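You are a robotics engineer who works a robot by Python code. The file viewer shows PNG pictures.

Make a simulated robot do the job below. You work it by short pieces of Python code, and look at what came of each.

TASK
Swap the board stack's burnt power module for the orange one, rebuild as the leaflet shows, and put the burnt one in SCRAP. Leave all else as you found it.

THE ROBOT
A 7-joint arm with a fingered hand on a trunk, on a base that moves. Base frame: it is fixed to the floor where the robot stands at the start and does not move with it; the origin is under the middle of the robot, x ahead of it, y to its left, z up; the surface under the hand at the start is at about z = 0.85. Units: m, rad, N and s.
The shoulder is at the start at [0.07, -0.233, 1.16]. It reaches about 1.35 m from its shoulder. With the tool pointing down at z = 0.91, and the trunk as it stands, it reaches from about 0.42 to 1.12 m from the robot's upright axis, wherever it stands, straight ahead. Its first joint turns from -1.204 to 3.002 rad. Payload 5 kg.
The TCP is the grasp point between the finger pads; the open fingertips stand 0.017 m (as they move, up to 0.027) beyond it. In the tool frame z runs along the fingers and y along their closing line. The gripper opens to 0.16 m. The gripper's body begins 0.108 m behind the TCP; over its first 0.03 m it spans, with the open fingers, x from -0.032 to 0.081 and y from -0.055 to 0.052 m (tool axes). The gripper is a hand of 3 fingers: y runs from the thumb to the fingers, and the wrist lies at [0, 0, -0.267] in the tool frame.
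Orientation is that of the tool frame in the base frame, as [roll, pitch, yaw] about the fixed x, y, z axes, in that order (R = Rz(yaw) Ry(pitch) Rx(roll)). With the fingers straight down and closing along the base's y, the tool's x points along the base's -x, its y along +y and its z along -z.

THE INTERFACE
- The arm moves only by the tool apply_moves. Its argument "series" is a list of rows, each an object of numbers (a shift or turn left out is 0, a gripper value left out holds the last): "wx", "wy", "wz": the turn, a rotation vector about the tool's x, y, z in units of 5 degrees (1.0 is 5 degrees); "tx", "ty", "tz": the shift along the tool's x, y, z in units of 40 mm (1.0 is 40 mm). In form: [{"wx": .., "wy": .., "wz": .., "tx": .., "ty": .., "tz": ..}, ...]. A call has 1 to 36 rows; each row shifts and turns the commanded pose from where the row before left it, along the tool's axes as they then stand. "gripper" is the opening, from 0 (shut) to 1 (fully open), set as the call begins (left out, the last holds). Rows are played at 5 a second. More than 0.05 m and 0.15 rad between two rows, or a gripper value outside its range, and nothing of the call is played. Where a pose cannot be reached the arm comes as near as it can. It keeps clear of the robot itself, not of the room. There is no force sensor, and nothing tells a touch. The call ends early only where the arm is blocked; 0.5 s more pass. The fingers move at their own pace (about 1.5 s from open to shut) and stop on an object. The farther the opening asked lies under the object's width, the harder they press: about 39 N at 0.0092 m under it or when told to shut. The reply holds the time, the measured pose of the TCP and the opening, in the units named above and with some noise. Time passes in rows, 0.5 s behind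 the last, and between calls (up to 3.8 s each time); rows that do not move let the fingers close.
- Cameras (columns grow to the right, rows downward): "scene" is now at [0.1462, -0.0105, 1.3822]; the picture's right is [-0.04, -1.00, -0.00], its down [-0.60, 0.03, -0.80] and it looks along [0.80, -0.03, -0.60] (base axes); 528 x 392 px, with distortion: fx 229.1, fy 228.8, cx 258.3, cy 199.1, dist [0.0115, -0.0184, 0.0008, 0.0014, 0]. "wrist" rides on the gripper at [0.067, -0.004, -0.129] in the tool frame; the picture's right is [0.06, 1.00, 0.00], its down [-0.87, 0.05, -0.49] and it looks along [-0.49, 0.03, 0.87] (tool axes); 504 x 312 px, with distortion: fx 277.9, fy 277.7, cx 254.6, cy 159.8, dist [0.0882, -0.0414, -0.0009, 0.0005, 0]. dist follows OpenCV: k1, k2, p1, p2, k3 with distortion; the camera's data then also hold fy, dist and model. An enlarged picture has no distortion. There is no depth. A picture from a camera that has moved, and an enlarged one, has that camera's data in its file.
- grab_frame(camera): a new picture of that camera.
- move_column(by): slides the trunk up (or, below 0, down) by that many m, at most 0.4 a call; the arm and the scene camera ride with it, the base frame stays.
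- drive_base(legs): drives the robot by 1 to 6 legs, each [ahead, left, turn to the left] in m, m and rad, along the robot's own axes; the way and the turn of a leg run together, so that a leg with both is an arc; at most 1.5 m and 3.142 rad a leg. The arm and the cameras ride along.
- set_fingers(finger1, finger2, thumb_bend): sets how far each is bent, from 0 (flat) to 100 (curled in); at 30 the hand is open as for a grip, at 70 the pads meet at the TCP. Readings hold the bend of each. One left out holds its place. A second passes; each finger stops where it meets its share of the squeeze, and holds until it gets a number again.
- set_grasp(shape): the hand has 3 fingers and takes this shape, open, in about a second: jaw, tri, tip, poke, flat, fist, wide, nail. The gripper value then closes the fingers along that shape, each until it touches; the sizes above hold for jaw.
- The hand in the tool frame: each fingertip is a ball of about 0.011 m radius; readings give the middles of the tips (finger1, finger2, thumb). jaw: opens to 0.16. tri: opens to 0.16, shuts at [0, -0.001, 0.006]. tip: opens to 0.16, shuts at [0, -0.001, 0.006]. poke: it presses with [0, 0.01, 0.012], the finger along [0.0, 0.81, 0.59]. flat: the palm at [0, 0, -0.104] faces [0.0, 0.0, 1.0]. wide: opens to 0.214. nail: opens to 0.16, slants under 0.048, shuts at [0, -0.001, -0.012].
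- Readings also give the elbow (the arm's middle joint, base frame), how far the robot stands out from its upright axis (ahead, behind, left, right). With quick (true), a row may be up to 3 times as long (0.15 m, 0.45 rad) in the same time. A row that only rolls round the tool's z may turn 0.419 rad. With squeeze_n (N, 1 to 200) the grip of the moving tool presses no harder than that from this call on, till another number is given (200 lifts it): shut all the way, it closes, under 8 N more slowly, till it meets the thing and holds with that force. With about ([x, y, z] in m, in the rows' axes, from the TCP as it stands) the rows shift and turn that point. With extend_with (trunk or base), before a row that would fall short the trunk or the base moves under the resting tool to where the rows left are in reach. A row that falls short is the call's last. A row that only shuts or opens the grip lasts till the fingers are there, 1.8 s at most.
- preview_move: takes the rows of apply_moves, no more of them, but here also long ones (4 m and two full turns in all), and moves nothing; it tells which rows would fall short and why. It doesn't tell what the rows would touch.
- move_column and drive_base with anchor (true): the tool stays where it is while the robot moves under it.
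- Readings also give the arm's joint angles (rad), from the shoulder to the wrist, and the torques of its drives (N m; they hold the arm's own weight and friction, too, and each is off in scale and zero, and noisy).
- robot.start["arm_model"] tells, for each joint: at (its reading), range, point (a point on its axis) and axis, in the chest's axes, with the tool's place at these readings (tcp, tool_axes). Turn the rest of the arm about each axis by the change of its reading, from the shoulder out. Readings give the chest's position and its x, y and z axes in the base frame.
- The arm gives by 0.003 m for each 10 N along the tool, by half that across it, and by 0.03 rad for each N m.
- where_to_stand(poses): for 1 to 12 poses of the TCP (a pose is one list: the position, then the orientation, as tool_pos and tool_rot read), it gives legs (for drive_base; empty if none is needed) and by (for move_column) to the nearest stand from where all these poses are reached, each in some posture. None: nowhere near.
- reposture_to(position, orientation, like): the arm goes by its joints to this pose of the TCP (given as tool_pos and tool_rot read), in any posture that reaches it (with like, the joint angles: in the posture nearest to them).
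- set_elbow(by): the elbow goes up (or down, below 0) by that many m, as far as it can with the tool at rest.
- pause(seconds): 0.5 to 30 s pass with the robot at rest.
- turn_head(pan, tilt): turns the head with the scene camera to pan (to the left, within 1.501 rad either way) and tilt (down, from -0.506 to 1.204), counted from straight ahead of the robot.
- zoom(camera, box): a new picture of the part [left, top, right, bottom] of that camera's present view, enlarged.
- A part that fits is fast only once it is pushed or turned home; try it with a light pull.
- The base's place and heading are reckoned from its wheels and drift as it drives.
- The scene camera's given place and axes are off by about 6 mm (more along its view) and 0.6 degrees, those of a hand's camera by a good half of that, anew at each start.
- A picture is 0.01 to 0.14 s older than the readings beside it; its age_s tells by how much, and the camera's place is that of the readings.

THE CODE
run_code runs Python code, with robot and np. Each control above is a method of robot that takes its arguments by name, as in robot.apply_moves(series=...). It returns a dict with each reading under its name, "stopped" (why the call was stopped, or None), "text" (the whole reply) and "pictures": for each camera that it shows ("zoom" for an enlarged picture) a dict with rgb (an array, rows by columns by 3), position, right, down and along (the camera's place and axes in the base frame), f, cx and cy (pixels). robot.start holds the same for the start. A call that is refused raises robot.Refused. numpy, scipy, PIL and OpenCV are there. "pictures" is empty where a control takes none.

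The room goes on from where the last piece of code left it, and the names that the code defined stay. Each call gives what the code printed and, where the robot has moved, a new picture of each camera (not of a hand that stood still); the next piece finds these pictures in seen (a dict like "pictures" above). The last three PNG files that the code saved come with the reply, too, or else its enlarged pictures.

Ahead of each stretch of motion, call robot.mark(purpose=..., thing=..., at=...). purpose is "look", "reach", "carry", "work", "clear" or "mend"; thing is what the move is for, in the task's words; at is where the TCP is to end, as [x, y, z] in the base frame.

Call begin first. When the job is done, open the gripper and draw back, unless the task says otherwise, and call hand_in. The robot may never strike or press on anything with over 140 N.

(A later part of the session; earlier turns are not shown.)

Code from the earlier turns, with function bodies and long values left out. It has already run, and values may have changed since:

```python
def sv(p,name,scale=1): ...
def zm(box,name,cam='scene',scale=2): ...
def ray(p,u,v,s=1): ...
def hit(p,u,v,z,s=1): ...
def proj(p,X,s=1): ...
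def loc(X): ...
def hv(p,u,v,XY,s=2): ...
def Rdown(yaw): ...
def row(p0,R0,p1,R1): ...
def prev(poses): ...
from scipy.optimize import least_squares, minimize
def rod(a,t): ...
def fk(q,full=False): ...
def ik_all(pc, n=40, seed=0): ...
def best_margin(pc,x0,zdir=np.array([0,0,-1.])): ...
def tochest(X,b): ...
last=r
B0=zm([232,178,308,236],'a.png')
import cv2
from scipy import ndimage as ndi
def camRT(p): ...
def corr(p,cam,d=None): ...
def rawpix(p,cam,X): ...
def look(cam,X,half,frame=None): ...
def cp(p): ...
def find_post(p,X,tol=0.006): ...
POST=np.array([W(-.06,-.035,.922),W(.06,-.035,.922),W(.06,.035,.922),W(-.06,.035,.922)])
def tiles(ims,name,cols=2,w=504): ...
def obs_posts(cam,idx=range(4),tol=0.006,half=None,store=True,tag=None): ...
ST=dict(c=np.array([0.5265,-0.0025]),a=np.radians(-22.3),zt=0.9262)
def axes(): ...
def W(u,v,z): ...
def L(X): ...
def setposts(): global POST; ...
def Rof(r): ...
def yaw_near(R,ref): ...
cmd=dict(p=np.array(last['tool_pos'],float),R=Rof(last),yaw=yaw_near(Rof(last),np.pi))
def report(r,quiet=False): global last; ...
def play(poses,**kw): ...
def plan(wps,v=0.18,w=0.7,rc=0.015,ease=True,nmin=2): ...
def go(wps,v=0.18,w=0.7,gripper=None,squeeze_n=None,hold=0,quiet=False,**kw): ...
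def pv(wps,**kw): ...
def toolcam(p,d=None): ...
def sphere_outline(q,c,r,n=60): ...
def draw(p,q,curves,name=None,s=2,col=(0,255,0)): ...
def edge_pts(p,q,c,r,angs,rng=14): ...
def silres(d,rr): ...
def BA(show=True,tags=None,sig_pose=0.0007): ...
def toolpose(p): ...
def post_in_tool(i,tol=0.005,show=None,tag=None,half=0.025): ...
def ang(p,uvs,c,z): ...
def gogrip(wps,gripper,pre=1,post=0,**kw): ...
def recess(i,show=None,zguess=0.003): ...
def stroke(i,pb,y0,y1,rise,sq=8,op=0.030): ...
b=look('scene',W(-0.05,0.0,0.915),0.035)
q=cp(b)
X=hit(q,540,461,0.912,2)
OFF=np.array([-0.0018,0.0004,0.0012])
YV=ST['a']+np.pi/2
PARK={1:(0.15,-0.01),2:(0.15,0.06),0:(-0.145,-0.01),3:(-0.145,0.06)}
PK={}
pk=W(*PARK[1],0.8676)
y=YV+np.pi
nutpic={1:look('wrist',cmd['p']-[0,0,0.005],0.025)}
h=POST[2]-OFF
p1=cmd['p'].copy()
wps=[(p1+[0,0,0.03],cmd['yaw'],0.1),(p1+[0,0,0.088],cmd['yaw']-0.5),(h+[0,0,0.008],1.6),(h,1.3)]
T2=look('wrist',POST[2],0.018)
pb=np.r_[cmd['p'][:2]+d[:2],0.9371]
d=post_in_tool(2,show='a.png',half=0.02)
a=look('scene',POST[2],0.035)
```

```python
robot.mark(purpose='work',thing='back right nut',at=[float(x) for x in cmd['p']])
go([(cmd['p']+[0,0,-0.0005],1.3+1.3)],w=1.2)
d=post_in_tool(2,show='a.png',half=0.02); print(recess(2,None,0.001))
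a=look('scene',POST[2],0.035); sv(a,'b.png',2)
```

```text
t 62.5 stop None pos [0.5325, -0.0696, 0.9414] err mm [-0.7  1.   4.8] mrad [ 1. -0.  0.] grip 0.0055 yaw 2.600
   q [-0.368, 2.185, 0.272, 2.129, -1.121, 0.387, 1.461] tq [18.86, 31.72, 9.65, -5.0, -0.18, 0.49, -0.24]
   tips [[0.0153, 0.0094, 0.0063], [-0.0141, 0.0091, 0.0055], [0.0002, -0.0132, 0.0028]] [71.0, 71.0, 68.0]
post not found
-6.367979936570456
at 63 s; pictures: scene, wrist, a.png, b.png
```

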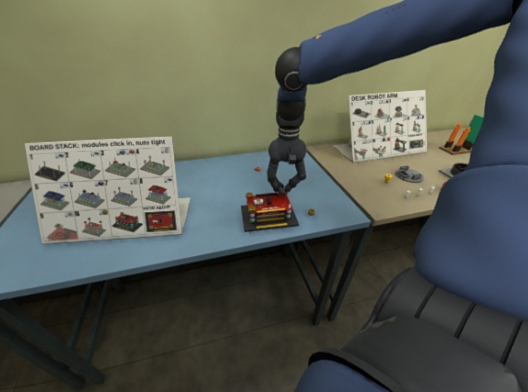

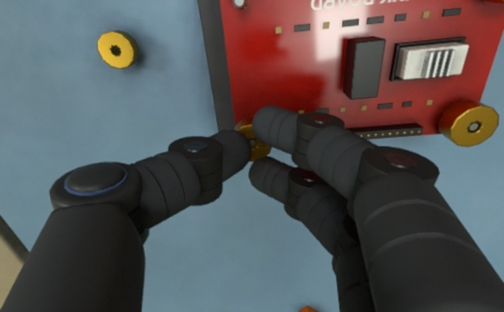

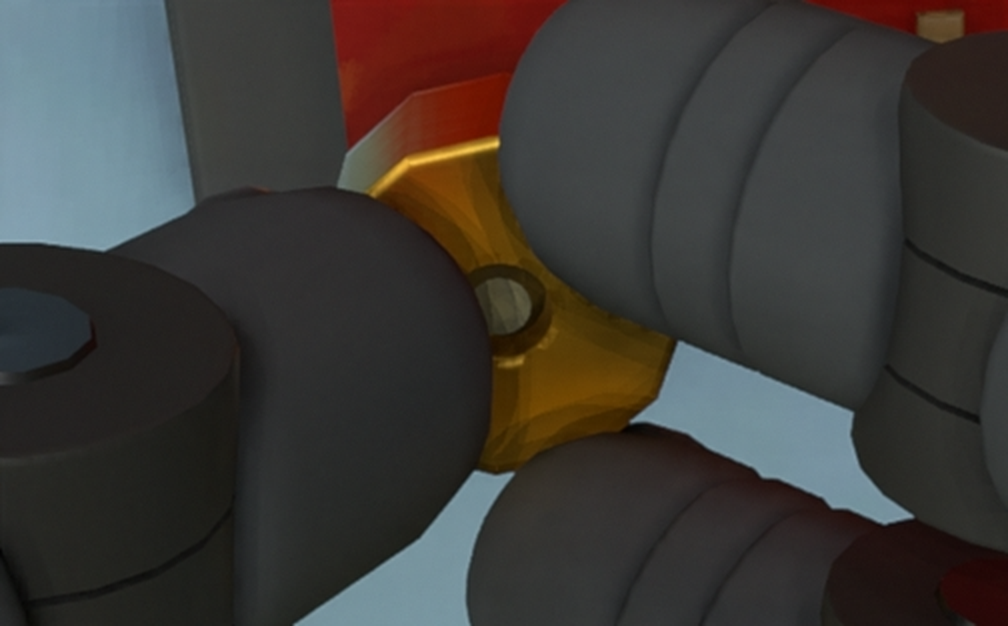

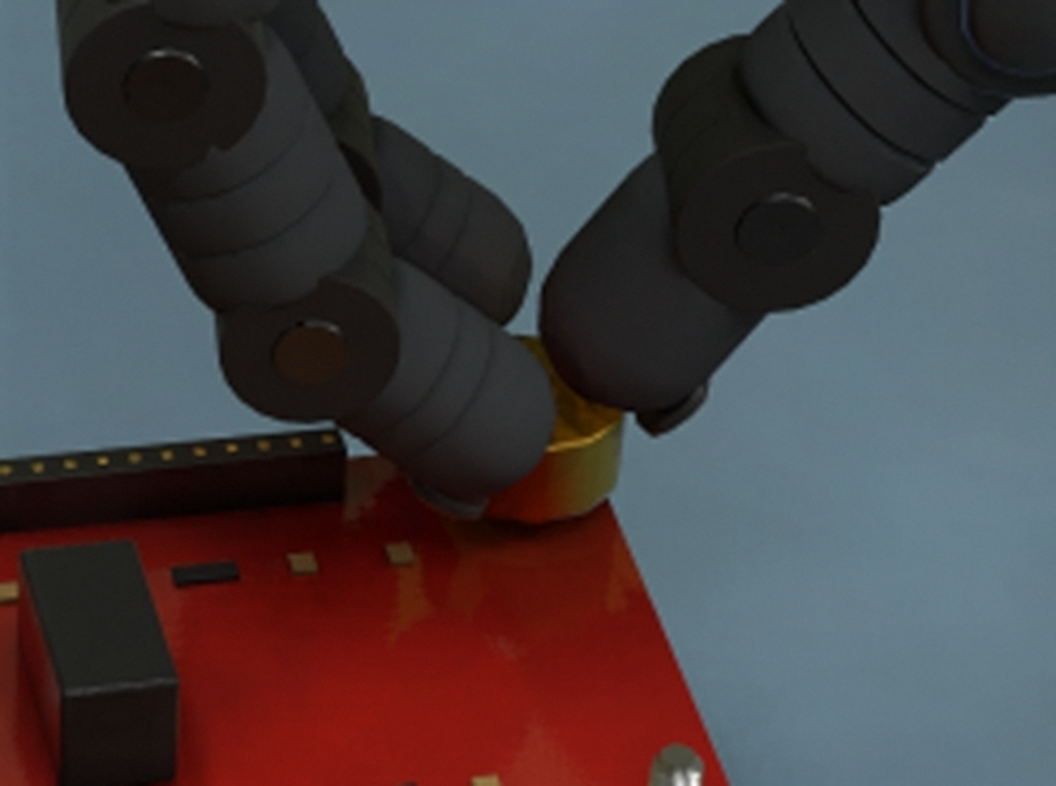

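```python
G1=look('wrist',POST[2],0.02)
print(ang(G1,[(408,160),(497,473),(657,399)],(503,306),0.9274))
def edgefit(p,q,model,x0,ranges=(8,4,2.5),step=0.0008,prior=None,mask=None,sig=1.0,thr=2.0):
    g=cv2.GaussianBlur(p['rgb'].astype(np.float32),(0,0),sig); x=np.array(x0,float); H,Wd=g.shape[:2]
    def P(X):
        d=X-q['position']; w=d@q['along']; return np.c_[q['cx']+q['f']*(d@q['right'])/w,q['cy']+q['f']*(d@q['down'])/w]
    seg=np.array(model(x)); idx=[];ts=[]
    for k,(a,b) in enumerate(seg):
        n=max(2,int(np.linalg.norm(b-a)/step)); idx+=[k]*n; ts+=list(np.linspace(0.12,0.88,n))
    idx=np.array(idx); ts=np.array(ts)[:,None]
    def pts(x): s=np.array(model(x)); return P(s[idx,0]*(1-ts)+s[idx,1]*ts),s
    for rg in ranges:
        uv,s=pts(x); t=P(s[idx,1])-P(s[idx,0]); t/=np.linalg.norm(t,axis=1)[:,None]; n=np.c_[-t[:,1],t[:,0]]
        o=np.arange(-rg-1,rg+1.01,0.25); xy=uv[:,None]+o[None,:,None]*n[:,None]
        pr=np.stack([ndi.map_coordinates(g[...,c],[xy[...,1],xy[...,0]],order=1,mode='nearest') for c in range(3)],-1)
        gr=np.linalg.norm(pr[:,4:]-pr[:,:-4],axis=2)[:,2:-2]; oo=o[2:-2][2:-2]; k=gr.argmax(1); st=gr.max(1)
        ok=(st>thr)&(k>0)&(k<len(oo)-1)&(uv[:,0]>2)&(uv[:,0]<Wd-3)&(uv[:,1]>2)&(uv[:,1]<H-3)
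        if mask is not None: ok&=mask[np.clip(uv[:,1].astype(int),0,H-1),np.clip(uv[:,0].astype(int),0,Wd-1)]
        e=uv+oo[k][:,None]*n
        if ok.sum()<6: return x,99,0
        f=lambda y:np.r_[(((pts(y)[0]-e)*n).sum(1))[ok],prior(y) if prior else []]
        r=least_squares(f,x,loss='cauchy',f_scale=max(0.7,rg/4),x_scale='jac'); x=r.x
    res=r.fun[:ok.sum()]
    return x,float(np.median(np.abs(res))),int((np.abs(res)<1).sum())
def goldmask(p,dil=4):
    im=cv2.GaussianBlur(p['rgb'].astype(np.float32),(0,0),1.0); m=(im[...,0]>1.6*im[...,2])&(im[...,1]>1.4*im[...,2])&(im[...,1]>0.55*im[...,0])
    return ndi.binary_dilation(ndi.binary_opening(m,iterations=2),iterations=dil)
def fingermask(p,tips=None,grow=0.0008):
    """True where no fingertip hides the view (wrist pictures)"""
    q=toolcam(p); m=np.zeros(p['rgb'].shape[:2],np.uint8)
    for c,r in zip(tips or last['fingertips'],(.0105,.0105,.012)):
        c=np.array(c); sgn=np.sign(c[1]); pts=[proj(q,X) for cc in (c,c+[0,sgn*0.02,-0.018]) for X in sphere_outline(q,cc,r+grow,40)]
        cv2.fillConvexPoly(m,cv2.convexHull(np.round(pts).astype(np.int32)),1)
    return m==0
def nutmodel(x):
    a=x[3]+np.arange(13)*np.pi/6; P=np.c_[x[0]+x[4]*np.cos(a),x[1]+x[4]*np.sin(a),np.full(13,x[2])]; return [(P[k],P[k+1]) for k in range(12)]
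def nutfit(p,X,show=None,R=0.012,zs=0.0005,tips=None,mask=True):
    q=cp(p); m=goldmask(p)&(fingermask(p,tips) if (mask and p['cam']=='wrist') else True); best=None
    mm=p['f']/((np.array(X)-q['position'])@q['along'])*0.001
    for a in np.radians([0,10,20]):
        r=edgefit(p,q,lambda y:nutmodel(np.r_[y,R]),np.r_[X,a],ranges=(1.6*mm,0.8*mm,0.4*mm,0.3*mm),prior=lambda y:[(y[2]-X[2])/zs],mask=m,step=0.0005)
        if best is None or r[2]>best[2]: best=r
    x=best[0]
    if show: draw(p,q,[[s[0] for s in nutmodel(np.r_[x,R])]+[nutmodel(np.r_[x,R])[0][0]]],show)
    return x[:3],np.degrees(x[3])%30,best[1],best[2]
print(nutfit(T2,POST[2]+[0,0,0.0003],'a.png',mask=False))
print(nutfit(G1,POST[2]+[0,0,0.0003],'b.png'))
```

```text
[(np.float64(2.8), np.float64(11.54)), (np.float64(0.5), np.float64(12.2)), (np.float64(28.7), np.float64(12.0))]
(array([ 0.5312, -0.0717,  0.9238]), np.float64(7.349829431813813), 0.3530858918948405, 99)
(array([ 0.5324, -0.071 ,  0.9253]), np.float64(0.5440867957420147), 0.11706377625965811, 24)
at 63 s; pictures: a.png, b.png
```

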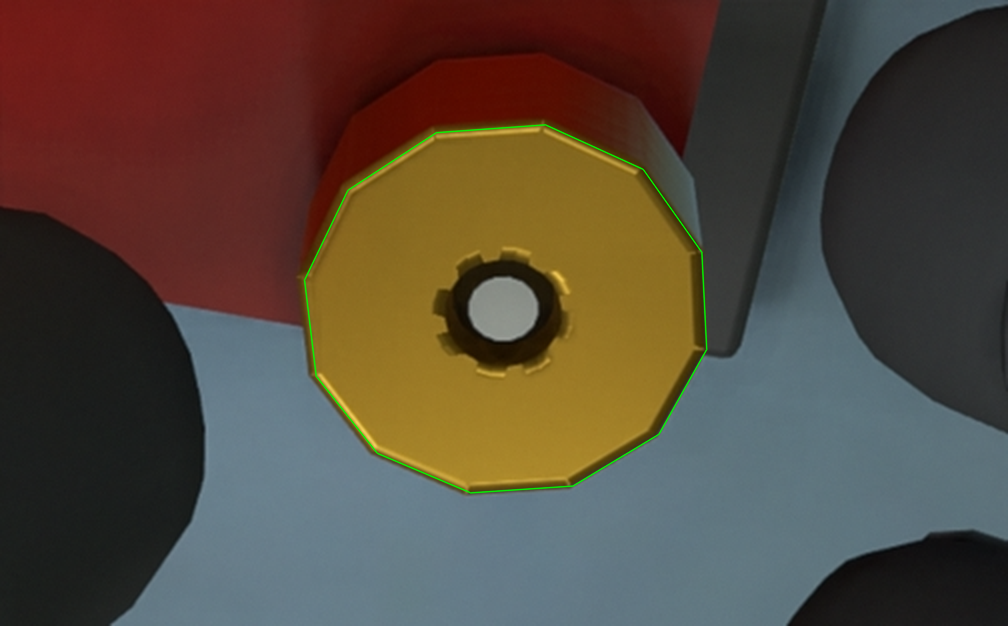

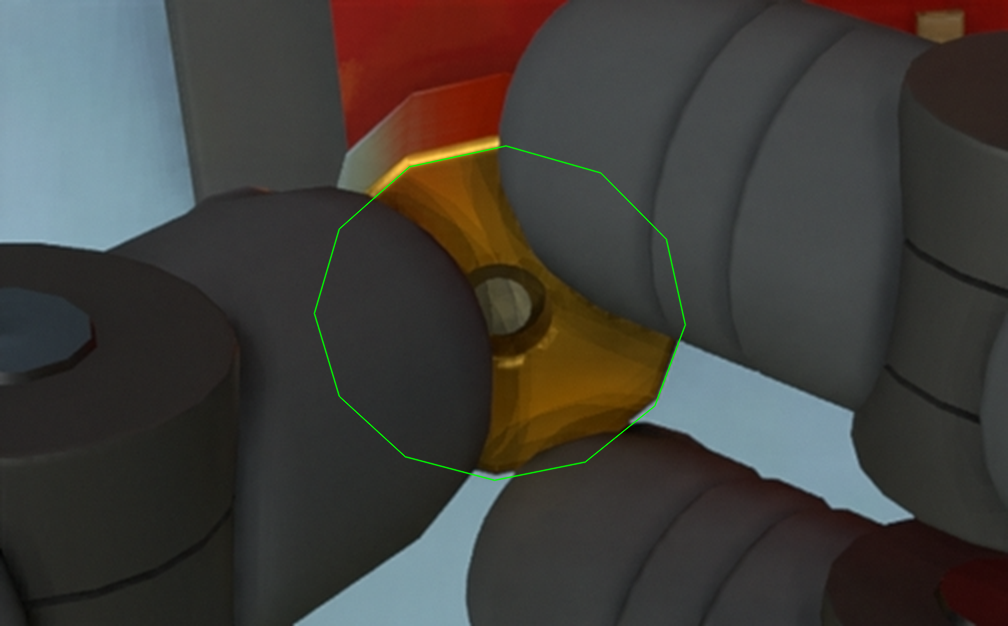

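```python
go([(cmd['p']+[0,0,0.0005],2.6+4.3)],w=1.9)
G1=look('wrist',POST[2],0.02); sv(G1,'a.png',2); print(nutfit(G1,POST[2]+[0,0,0.001]))
pb=cmd['p'].copy(); pb[2]=0.9371
gogrip([(pb,1.3)],gripper=0.028/0.16,w=2.05)
print(recess(2,None,0.001)); d=post_in_tool(2,show='b.png',half=0.018,tag='w10'); G1=look('wrist',POST[2],0.02); print(nutfit(G1,POST[2]+[0,0,0.001]))
```

```text
t 65.5 stop None pos [0.5325, -0.0701, 0.9401] err mm [-0.7  0.5  3. ] mrad [-2.  2. -1.] grip 0.0054 yaw 6.900
   q [-0.314, 2.379, 0.054, 2.142, -0.848, 0.442, -2.786] tq [18.53, 29.12, 8.97, -6.75, 1.14, 0.14, -0.19]
   tips [[0.0153, 0.0094, 0.0063], [-0.0148, 0.0081, 0.0051], [0.0002, -0.0106, 0.0016]] [70.0, 71.0, 68.0]
(array([ 0.5301, -0.0716,  0.9244]), np.float64(4.124159423994809), 0.10328153822860378, 25)
t 70.1 stop None pos [0.532, -0.0688, 0.9387] err mm [-1.2  1.8  1.6] mrad [ 0.  1. -6.] grip 0.0283 yaw 1.300
   q [-0.429, 2.096, 0.407, 2.124, -1.246, 0.354, 2.747] tq [21.54, 33.47, 12.31, -6.3, -0.21, -0.03, -0.25]
   tips [[0.015, 0.0247, 0.006], [-0.015, 0.025, 0.0058], [0.0, -0.0261, 0.0049]] [63.0, 63.0, 63.0]
1.2040835695744656
post-tool (base) mm [  0.0324  -0.4415 -12.8221]  tool axes [-0.4335  0.1801 12.8211]  cam-implied tool - cmd [-2.1471  0.7141  2.599 ]  post seen - model [-0.3163 -0.1802]
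(array([ 0.5302, -0.0735,  0.9218]), np.float64(4.448187678726819), 0.26461933323230646, 114)
at 70 s; pictures: scene, wrist, a.png, b.png
```

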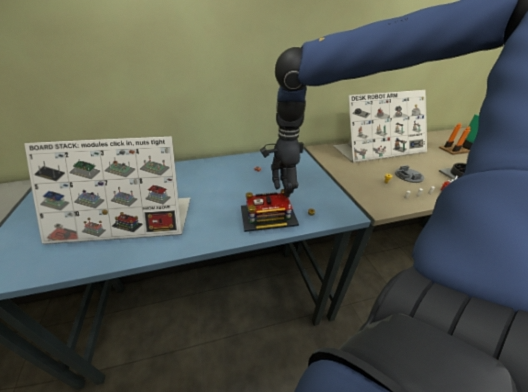

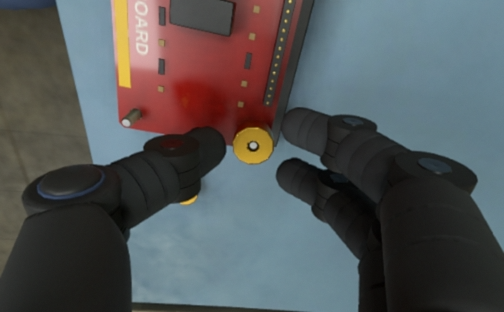

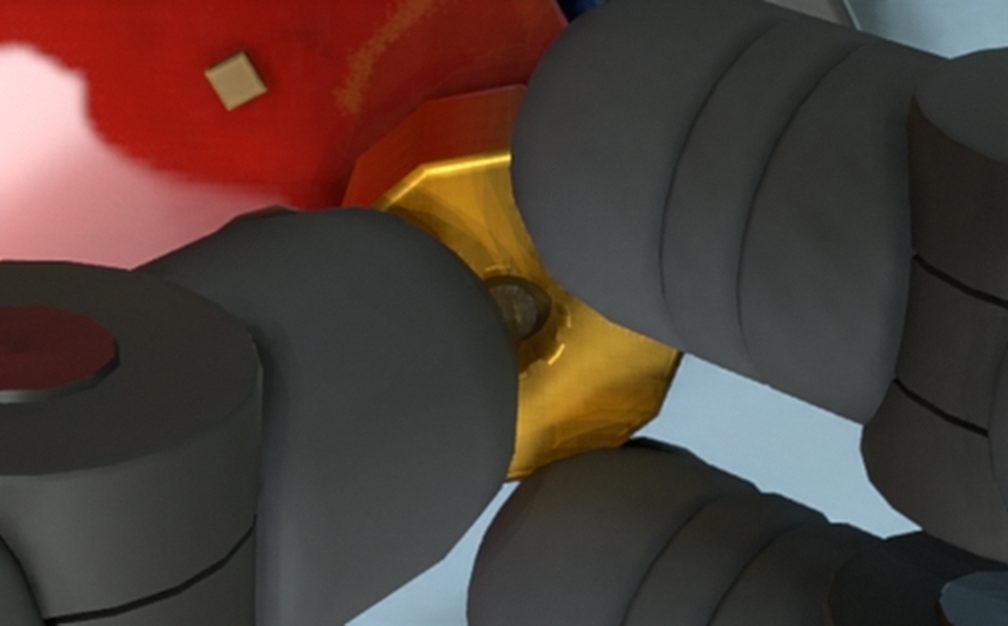

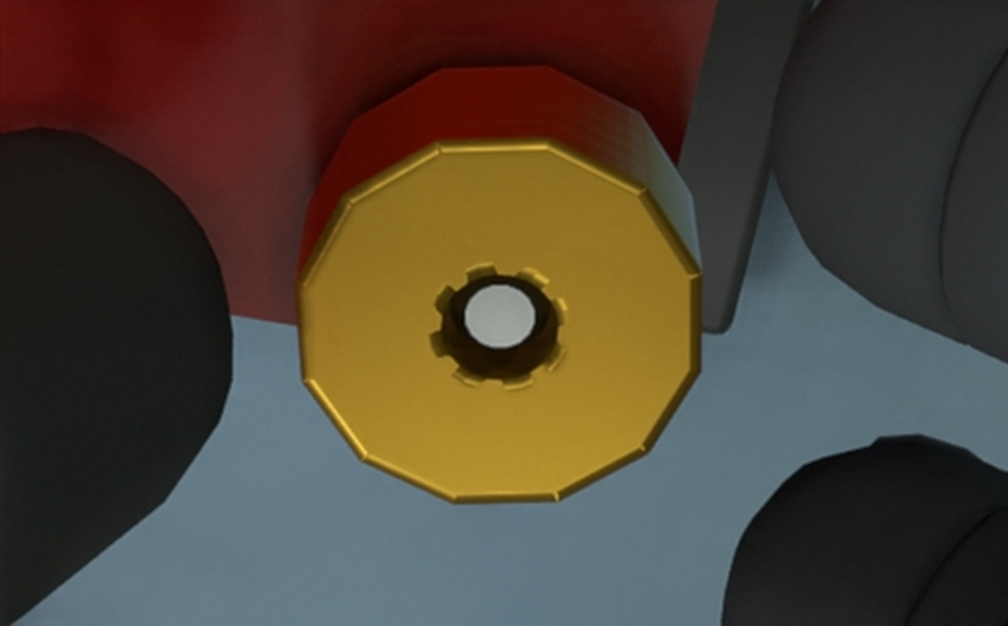

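```python
report(robot.set_fingers(finger1=71,finger2=71,thumb_bend=66))
a=look('scene',POST[2],0.035); sv(a,'b.png',2)
G0=look('wrist',POST[2],0.02); sv(G0,'a.png',2)
```

```text
t 71.3 stop None pos [0.5319, -0.0691, 0.9383] err mm [-1.3  1.5  1.2] mrad [2. 2. 2.] grip 0.0201 yaw 1.300
   q [-0.431, 2.096, 0.405, 2.122, -1.244, 0.354, 2.742] tq [21.24, 33.8, 12.67, -7.14, -0.08, -0.21, -0.21]
   tips [[0.0153, 0.0117, 0.0054], [-0.0153, 0.014, 0.0062], [0.0009, -0.0187, 0.0053]] [69.0, 68.0, 66.0]
at 71 s; pictures: scene, wrist, b.png, a.png
```

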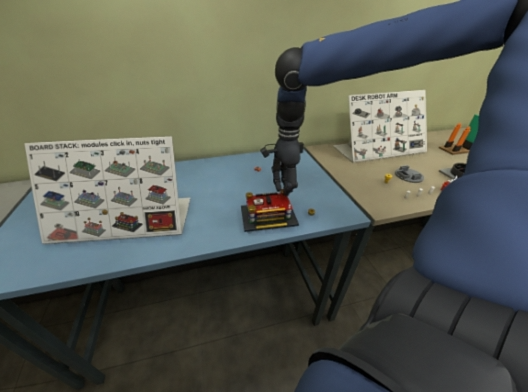

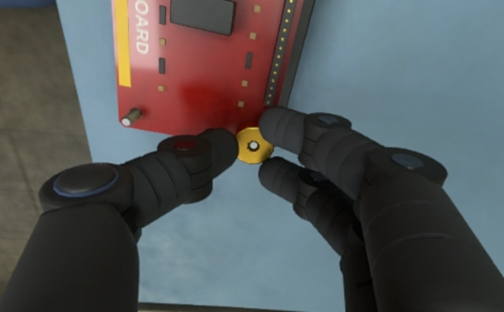

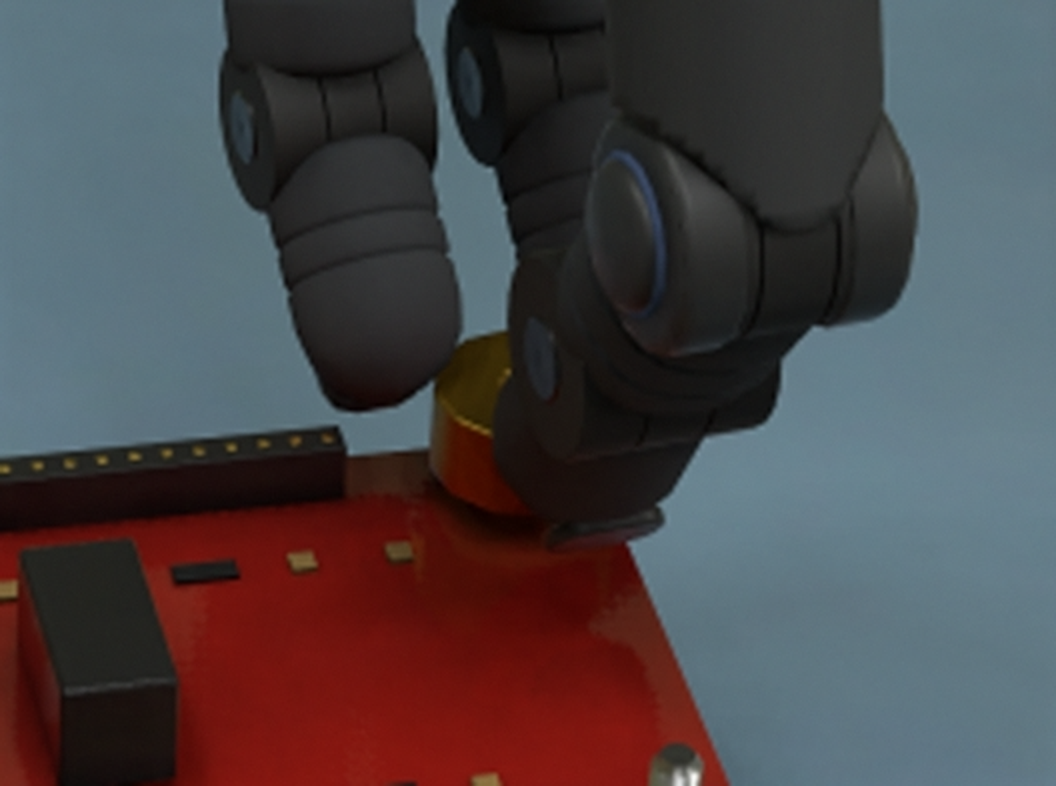

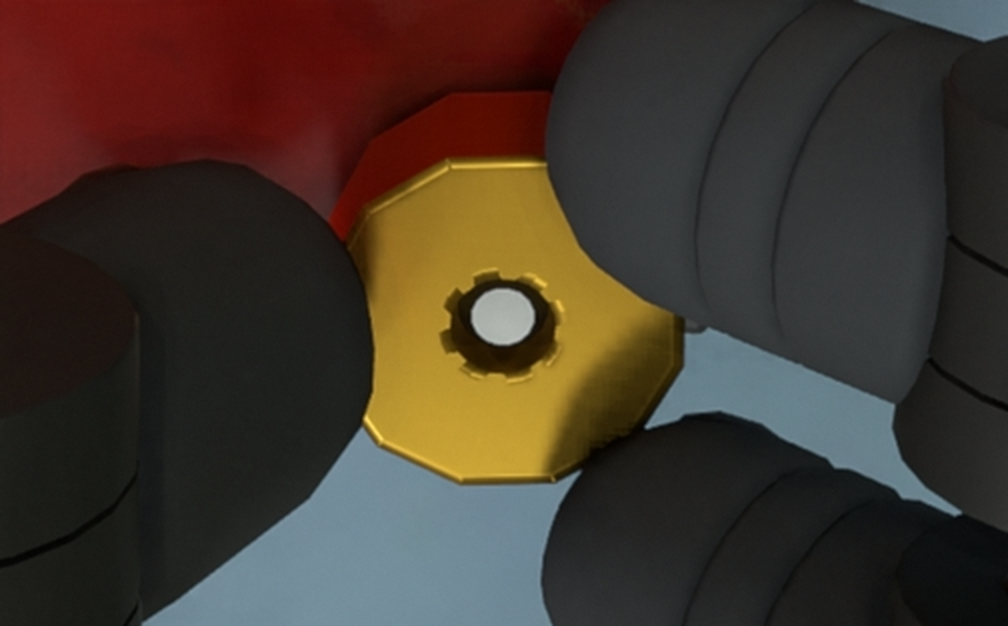

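```python
go([(cmd['p'],6.9)],w=2.05)
print(recess(2,'a.png',0.002))
pb=cmd['p'].copy()
gogrip([(pb,1.3)],gripper=0.028/0.16,w=2.05,quiet=True)
print('recess',recess(2,None,0.002))
report(robot.set_fingers(finger1=71,finger2=71,thumb_bend=66),True)
go([(cmd['p'],6.9)],w=2.05)
print('recess',recess(2,'b.png',0.003))
```

```text
t 75.0 stop None pos [0.5324, -0.0711, 0.9412] err mm [-0.8 -0.5  4.1] mrad [-1. -5.  6.] grip 0.019 yaw 6.900
   q [-0.314, 2.353, 0.077, 2.142, -0.881, 0.431, -2.8] tq [18.59, 29.63, 8.18, -5.48, 0.06, 0.48, -0.16]
   tips [[0.0144, 0.0081, 0.0048], [-0.0154, 0.0085, 0.0054], [0.0008, -0.0219, 0.0049]] [71.0, 71.0, 66.0]
2.0136255612955845
recess 2.040273524488212
t 84.1 stop None pos [0.5329, -0.0711, 0.9422] err mm [-0.3 -0.5  5.1] mrad [-3. -5.  7.] grip 0.0189 yaw 6.900
   q [-0.312, 2.365, 0.066, 2.143, -0.866, 0.433, -2.798] tq [18.1, 28.9, 8.13, -6.02, 0.28, 0.45, -0.22]
   tips [[0.0147, 0.0093, 0.0052], [-0.0153, 0.009, 0.0049], [-0.0004, -0.0208, 0.0062]] [71.0, 71.0, 66.0]
recess 2.9981245071141194
at 84 s; pictures: scene, wrist, a.png, b.png
```

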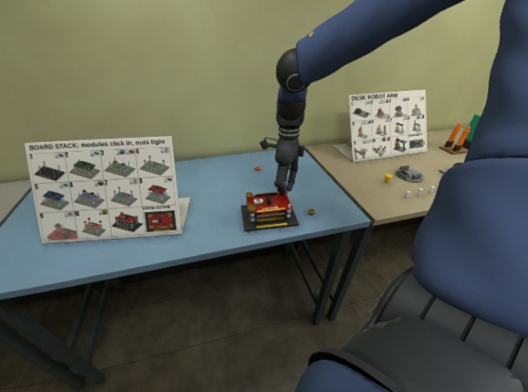

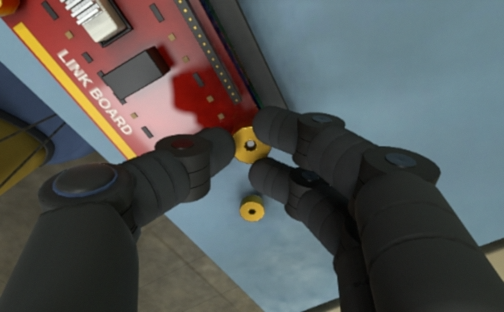

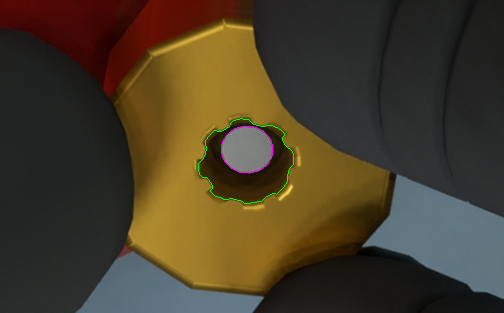

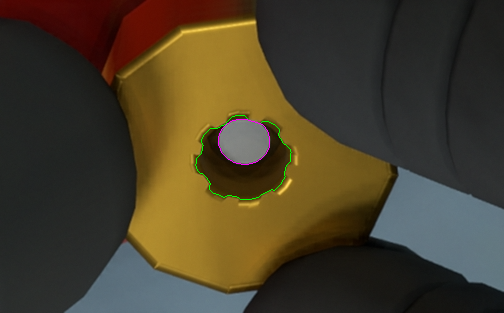

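```python
pb=cmd['p'].copy()+[0,0,0.001]
gogrip([(pb,3.35)],gripper=0.028/0.16,w=2.05,quiet=True)
report(robot.set_fingers(finger1=70,finger2=70,thumb_bend=66),True)
go([(cmd['p'],6.88)],w=2.05)
print('recess',recess(2,'a.png',0.003))
pb=cmd['p'].copy(); pb[2]=0.9325
gogrip([(pb,6.88)],gripper=0.029/0.16,v=0.03)
print('recess',recess(2,'b.png',0.003)); d=post_in_tool(2,show='c.png',half=0.02)
```

```text
t 90.9 stop None pos [0.5335, -0.0711, 0.9435] err mm [ 0.3 -0.5  5.4] mrad [-2. -4.  3.] grip 0.0194 yaw 6.880
   q [-0.312, 2.367, 0.065, 2.142, -0.864, 0.435, -2.775] tq [18.95, 28.29, 7.73, -4.71, 0.03, 0.98, -0.1]
   tips [[0.0151, 0.0142, 0.0083], [-0.0151, 0.0114, 0.0072], [-0.0001, -0.0151, 0.0045]] [67.0, 70.0, 67.0]
recess 4.455109979451866
t 92.6 stop None pos [0.5327, -0.0703, 0.934] err mm [-0.5  0.3  1.5] mrad [-0.  1. -1.] grip 0.0296 yaw 6.880
   q [-0.326, 2.363, 0.066, 2.143, -0.859, 0.429, -2.765] tq [22.53, 29.86, 8.75, -8.33, -0.12, -0.12, -0.25]
   tips [[0.0155, 0.0254, 0.0072], [-0.0153, 0.0251, 0.0055], [-0.001, -0.0255, 0.0052]] [62.0, 63.0, 62.0]
recess 4.706993766534273
post not found
at 93 s; pictures: scene, wrist, a.png, b.png, c.png
```

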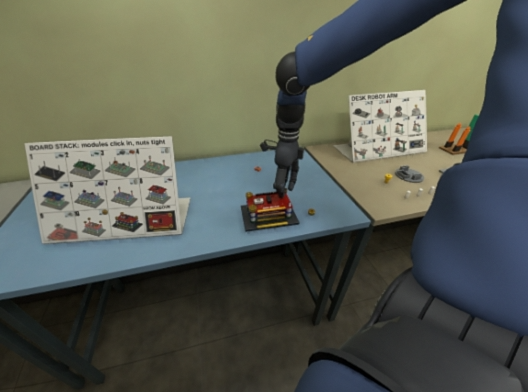

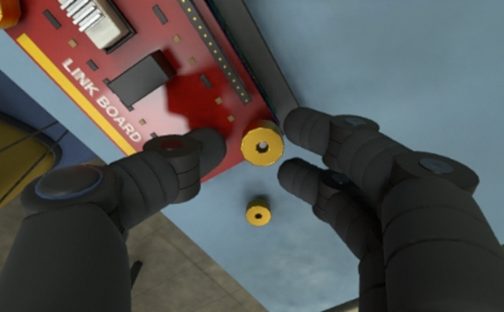

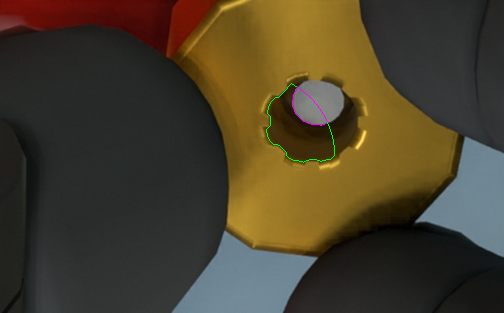

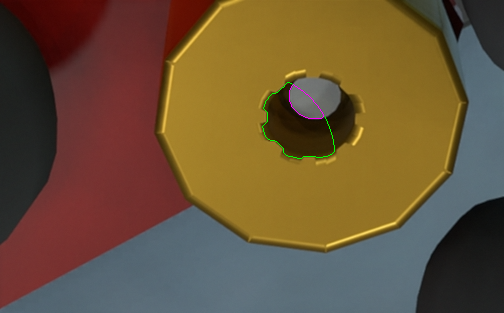

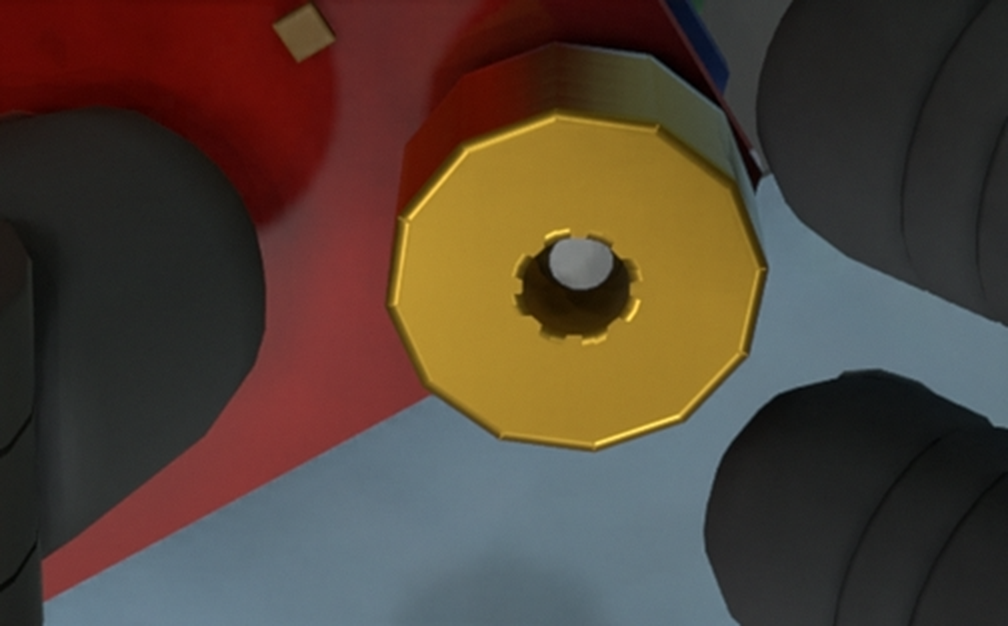

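```python
def rect(u0,u1,v0,v1,z): return [((u0,v0,z),(u1,v0,z)),((u1,v0,z),(u1,v1,z)),((u1,v1,z),(u0,v1,z)),((u0,v1,z),(u0,v0,z))]
def place(segs,x):
    """segs in a part's frame (m); x = cx, cy, angle of V, dz"""
    a=x[2]; M=np.array([[np.sin(a),np.cos(a),0],[-np.cos(a),np.sin(a),0],[0,0,1]]); return np.array(segs)@M.T+[x[0],x[1],x[3] if len(x)>3 else 0]
a=look('scene',W(0,0,0.885),0.085); sv(a,'a.png',2); SC1=a
q=cp(a); ims=draw(a,q,[list(s) for s in place(rect(-.09,.09,-.0625,.0625,.8582),np.r_[ST['c'],ST['a']])]+[[p] for p in POST],'b.png')
tiles(obs_posts('wrist',tol=0.012,store=False),'c.png')
```

```text
wrist 1 none
wrist 2 area 10.6 [ 0.5371 -0.0718  0.9269] off mm [ 5.6725 -1.62  ]
at 93 s; pictures: a.png, b.png, c.png
```

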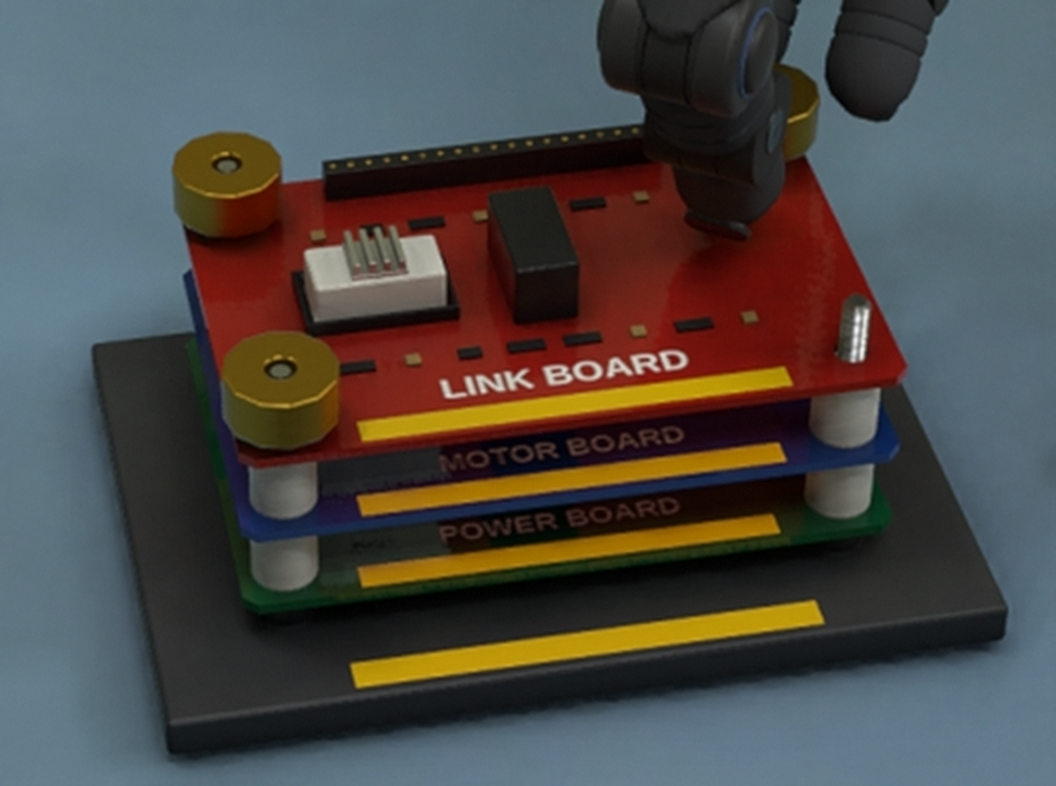

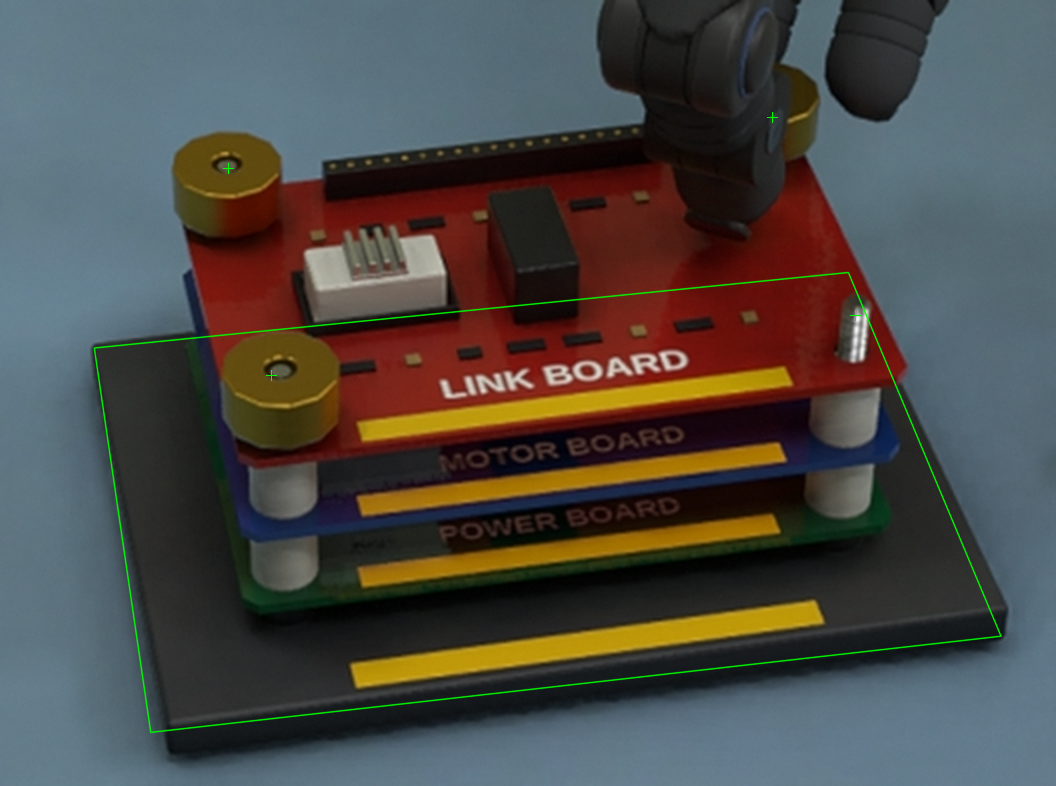

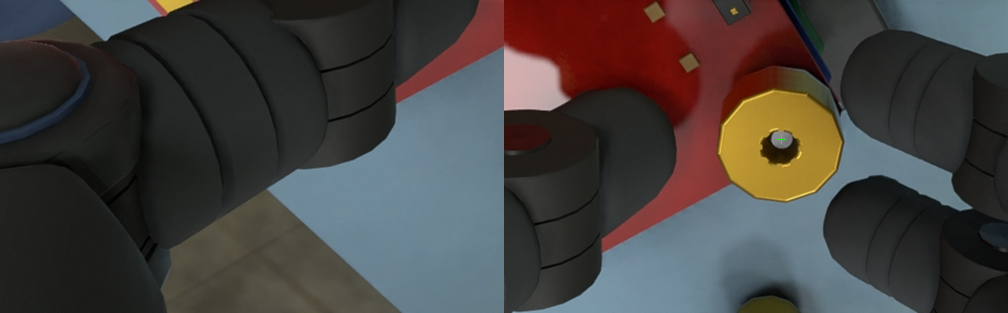

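```python
q=corr(B0,'scene'); print([L(hit(q,u,v,0.8582,2))*1000 for u,v in [(346,657),(757,610),(762,629),(350,677)]])
print(B0['position'],B0['along'],SC1['position'],SC1['along'])
ZP=0.8582
PL=[((-.09,-.0625,ZP),(-.09,.0625,ZP)),((.09,-.0625,ZP),(.09,.02,ZP)),((-.09,.0625,ZP),(-.078,.0625,ZP))]+rect(-.0452,.0452,-.0578,-.0510,ZP)
def fit_plate(p,x0=None,show=None,wide=True,segs=None):
    q=corr(p,p.get('cam','scene')); x0=np.r_[ST['c'],ST['a']] if x0 is None else x0; segs=segs or PL
    mm=p['f']/((W(0,0,ZP)-q['position'])@q['along'])*0.001
    r=edgefit(p,q,lambda y:place(segs,y),x0,ranges=[k*mm for k in ((2.2,1.5,1.0,0.7) if wide else (1.2,0.8,0.6))],step=0.002)
    if show: draw(p,q,[list(s) for s in place(segs,r[0])],show)
    return r
B0['cam']='scene'
rB=fit_plate(B0); print('before',rB,np.r_[ST['c'],ST['a']])
ST0=dict(ST); BIAS=np.r_[ST['c'],ST['a']]-rB[0]
r1=fit_plate(SC1,np.r_[ST['c']+[0.003,-0.002],ST['a']+0.038],'a.png'); print('now',r1,r1[0]+BIAS)
x=r1[0]+BIAS; ST.update(c=x[:2],a=x[2]); setposts(); print(POST)
d=post_in_tool(2); print(recess(2,'b.png',0.003))
```

```text
[array([-49.5098, -51.6366, 858.2   ]), array([ 51.8349, -51.2246, 858.2   ]), array([ 51.3816, -57.8359, 858.2   ]), array([-49.5535, -58.4309, 858.2   ])]
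[0.0451 0.3371 1.38  ] [ 0.6741 -0.4076 -0.6161] [0.0455 0.3359 1.3801] [ 0.6739 -0.4074 -0.6164]
before (array([ 0.5225, -0.0009, -0.4015]), 0.34905933500519953, 155) [ 0.5226 -0.0013 -0.4009]
now (array([ 0.5253, -0.0031, -0.3679]), 0.3421880102607867, 153) [ 0.5254 -0.0035 -0.3673]
[[ 0.5143  0.0651  0.9269]
 [ 0.4712 -0.0469  0.9269]
 [ 0.5366 -0.072   0.9269]
 [ 0.5796  0.04    0.9269]]
post-tool (base) mm [ 5.263  -2.6921 -7.4633]  tool axes [2.8605 5.1752 7.462 ]  cam-implied tool - cmd [-1.3504  1.5515  1.8401]  post seen - model [0.5843 0.2637]
3.514878757509443
at 93 s; pictures: a.png, b.png
```

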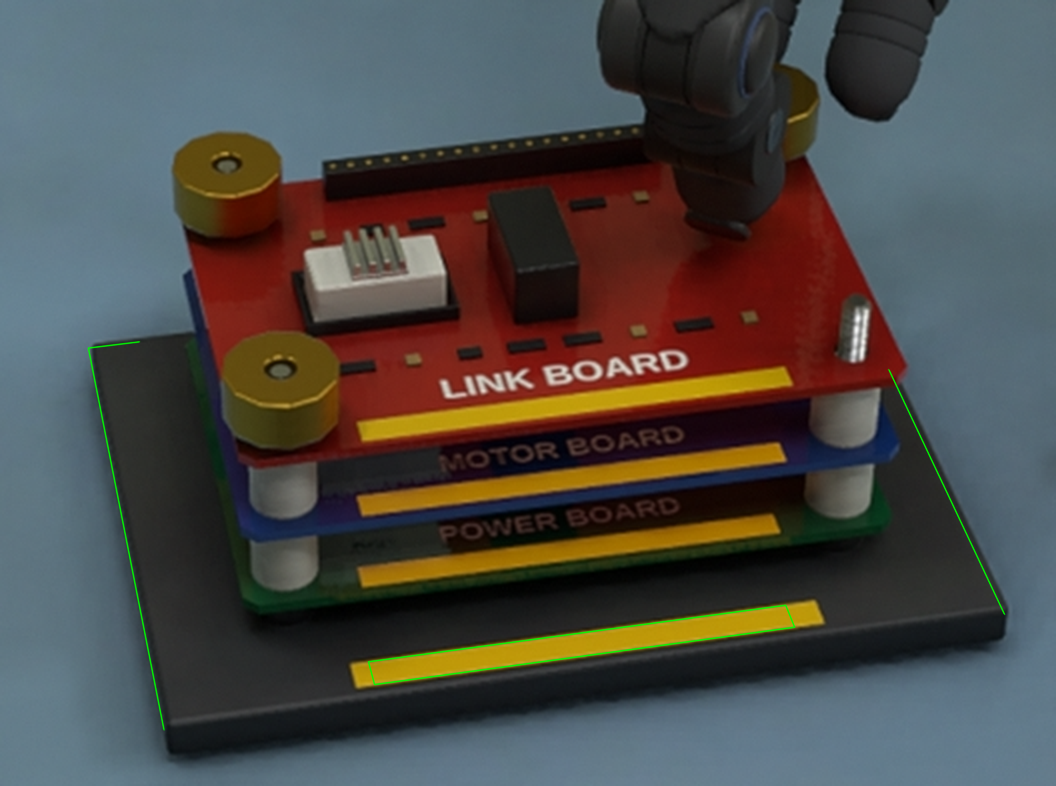

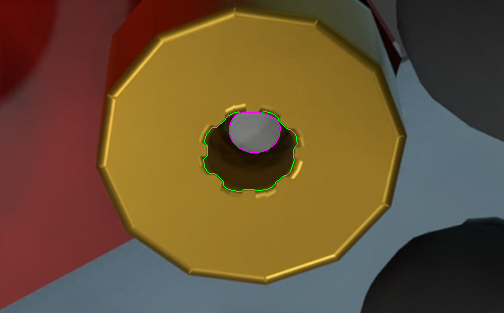

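```python
PL=[((-.09,-.0625,ZP),(-.09,.0625,ZP)),((.09,-.0625,ZP),(.09,.02,ZP)),((-.09,.0625,ZP),(-.078,.0625,ZP))]+rect(-.0505,.0505,-.0580,-.0514,ZP)
PL=[tuple(tuple(np.array(pt)+[0.0006,0,0]) for pt in s) for s in PL]
rB=fit_plate(B0,np.r_[ST0['c'],ST0['a']]); BIAS=np.r_[ST0['c'],ST0['a']]-rB[0]; print(BIAS)
def track(show=None,update=True):
    p=look('scene',W(0,0,0.875),0.085); r=fit_plate(p,np.r_[ST['c'],ST['a']]-BIAS,show); x=r[0]+BIAS
    print('stack moved mm',np.round((x[:2]-ST['c'])*1000,1),'deg %.2f'%np.degrees(x[2]-ST['a']),'fit %.2f'%r[1],r[2])
    if update: ST.update(c=x[:2],a=x[2]); setposts()
    return x
track()
robot.mark(purpose='carry',thing='back right nut',at=[float(x) for x in W(*PARK[2],0.868)])
pb=cmd['p']+np.r_[d[:2],0]
go([(pb,6.88)],v=0.03,quiet=True); post_in_tool(2)
gogrip([(pb+[0,0,0.004],6.88)],gripper=0.0,squeeze_n=8,v=0.015)
print(recess(2,'a.png',0.007)); track(); a=look('wrist',cmd['p']-[0,0,0.003],0.02); sv(a,'b.png',2)
```

```text
[-0.0004 -0.0008  0.0011]
stack moved mm [-0.3  0.1] deg -0.01 fit 0.40 163
post-tool (base) mm [-0.1936  0.0781 -7.5113]  tool axes [-0.1062 -0.1645  7.5116]  cam-implied tool - cmd [-1.0497  1.8696  1.8882]  post seen - model [0.9613 0.5992]
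t 95.2 stop None pos [0.5383, -0.0722, 0.937] err mm [-0.2  1.1  0.5] mrad [-1.  0. -1.] grip 0.0122 yaw 6.880
   q [-0.328, 2.367, 0.068, 2.128, -0.859, 0.44, -2.775] tq [21.9, 30.42, 9.05, -8.79, -0.14, -0.14, -0.2]
   tips [[0.0149, 0.0118, 0.0069], [-0.0144, 0.0132, 0.0066], [0.0006, -0.0212, 0.0042]] [69.0, 69.0, 65.0]
8.926835490755348
stack moved mm [ 0.1 -0. ] deg 0.07 fit 0.52 145
at 95 s; pictures: scene, wrist, a.png, b.png
```

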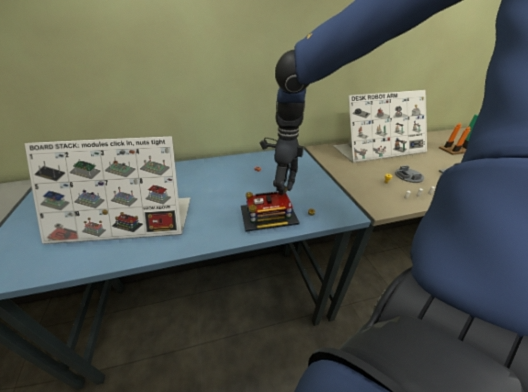

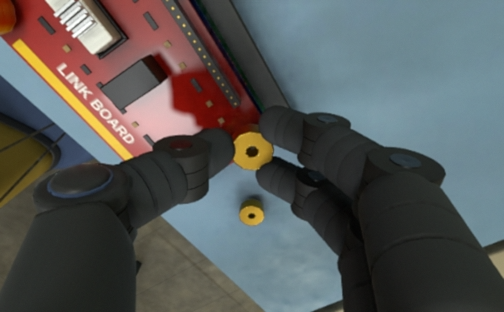

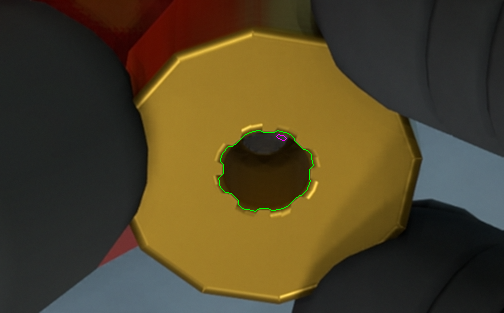

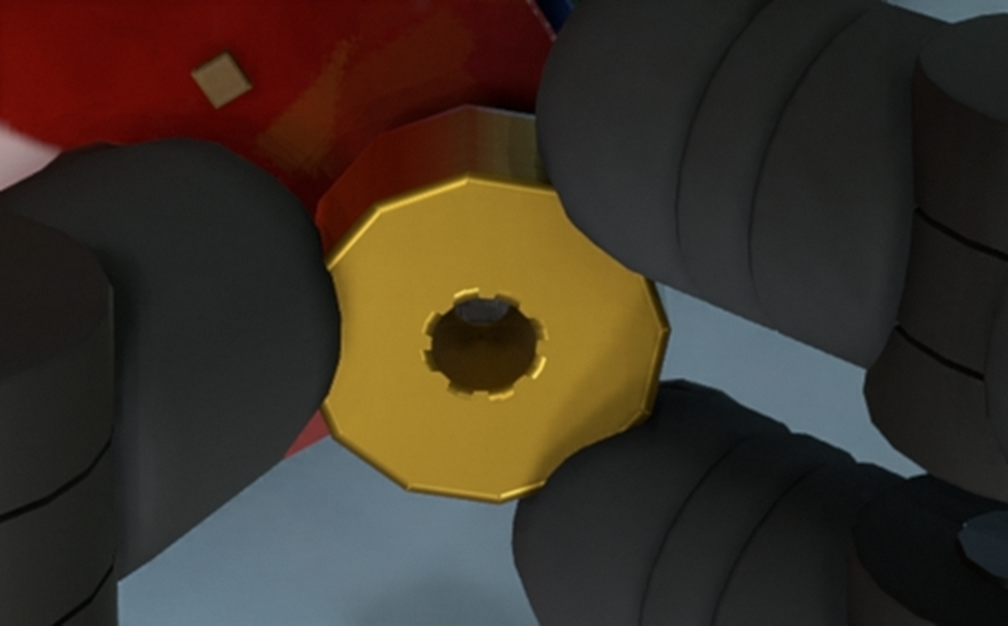

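```python
OFF=np.array([-0.0014,0.0008,0.0013])
def putdown_nut(k,name,y,via,zc=0.8675):
    p1=cmd['p'].copy(); pk=W(*PARK[k],zc); robot.mark(purpose='carry',thing=name,at=[float(x) for x in pk])
    dy=y-cmd['yaw']
    wps=[(p1+[0,0,0.020],cmd['yaw'],0.04),(via,y-0.2*dy),(pk+[0,0,0.05],y),(pk+[0,0,0.008],y,0.12),(pk,y,0.02)]
    pv(wps,w=1.9); go(wps,w=1.9); PK[k]=(cmd['p'].copy(),cmd['yaw'])
    robot.mark(purpose='clear',thing=name,at=[float(x) for x in pk+[0,0,0.05]])
    gogrip([],gripper=0.030/0.16,quiet=True)
    nutpic[k]=look('wrist',cmd['p']-[0,0,0.005],0.025)
PARK[2]=(0.16,0.07)
putdown_nut(2,'back right nut',YV+np.pi,W(0.145,0.065,0.952)); sv(nutpic[2],'a.png')
track()
h=POST[0]-OFF; h[2]=0.950
robot.mark(purpose='reach',thing='front left nut',at=[float(x) for x in POST[0]+[0,0,0.011]])
p1=cmd['p'].copy()
wps=[(p1+[0,0,0.03],cmd['yaw'],0.1),(W(0.145,0.06,0.962),cmd['yaw']-0.5),(h+[0,0,0.012],1.55),(h,1.3)]
pv(wps,w=1.9); go(wps,w=1.9)
d=post_in_tool(0,show='b.png')
```

```text
15 every row is in reach
t 98.6 stop None pos [0.5321, -0.1792, 0.8688] err mm [-1.2 -1.3  1.3] mrad [-1.  4.  1.] grip 0.0115 yaw 4.311
   q [-0.346, 2.08, 0.079, 2.014, -1.094, 0.298, -0.471] tq [19.89, 38.13, 11.68, -5.38, -0.29, -0.02, -0.19]
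   tips [[0.0144, 0.0116, 0.0071], [-0.0144, 0.0132, 0.0066], [-0.0004, -0.0222, 0.0048]] [69.0, 69.0, 65.0]
stack moved mm [0. 0.] deg -0.05 fit 0.41 160
12 every row is in reach
t 103.9 stop None pos [0.5151, 0.0642, 0.9532] err mm [-0.5 -0.1  3.2] mrad [ 3.  1. 20.] grip 0.0301 yaw 1.300
   q [-0.742, 2.135, 0.89, 2.248, -1.356, 0.349, 3.026] tq [25.07, 23.2, 12.03, -6.51, -0.14, -0.15, -0.16]
   tips [[0.0153, 0.0253, 0.0057], [-0.015, 0.0246, 0.0064], [0.0, -0.0265, 0.0045]] [63.0, 63.0, 62.0]
post-tool (base) mm [  0.0843   1.7371 -25.3477]  tool axes [ 1.6004 -0.3265 25.3547]  cam-implied tool - cmd [-2.1846 -0.798   2.2245]  post seen - model [-0.7003  0.1391]
at 104 s; pictures: scene, wrist, a.png, b.png
```

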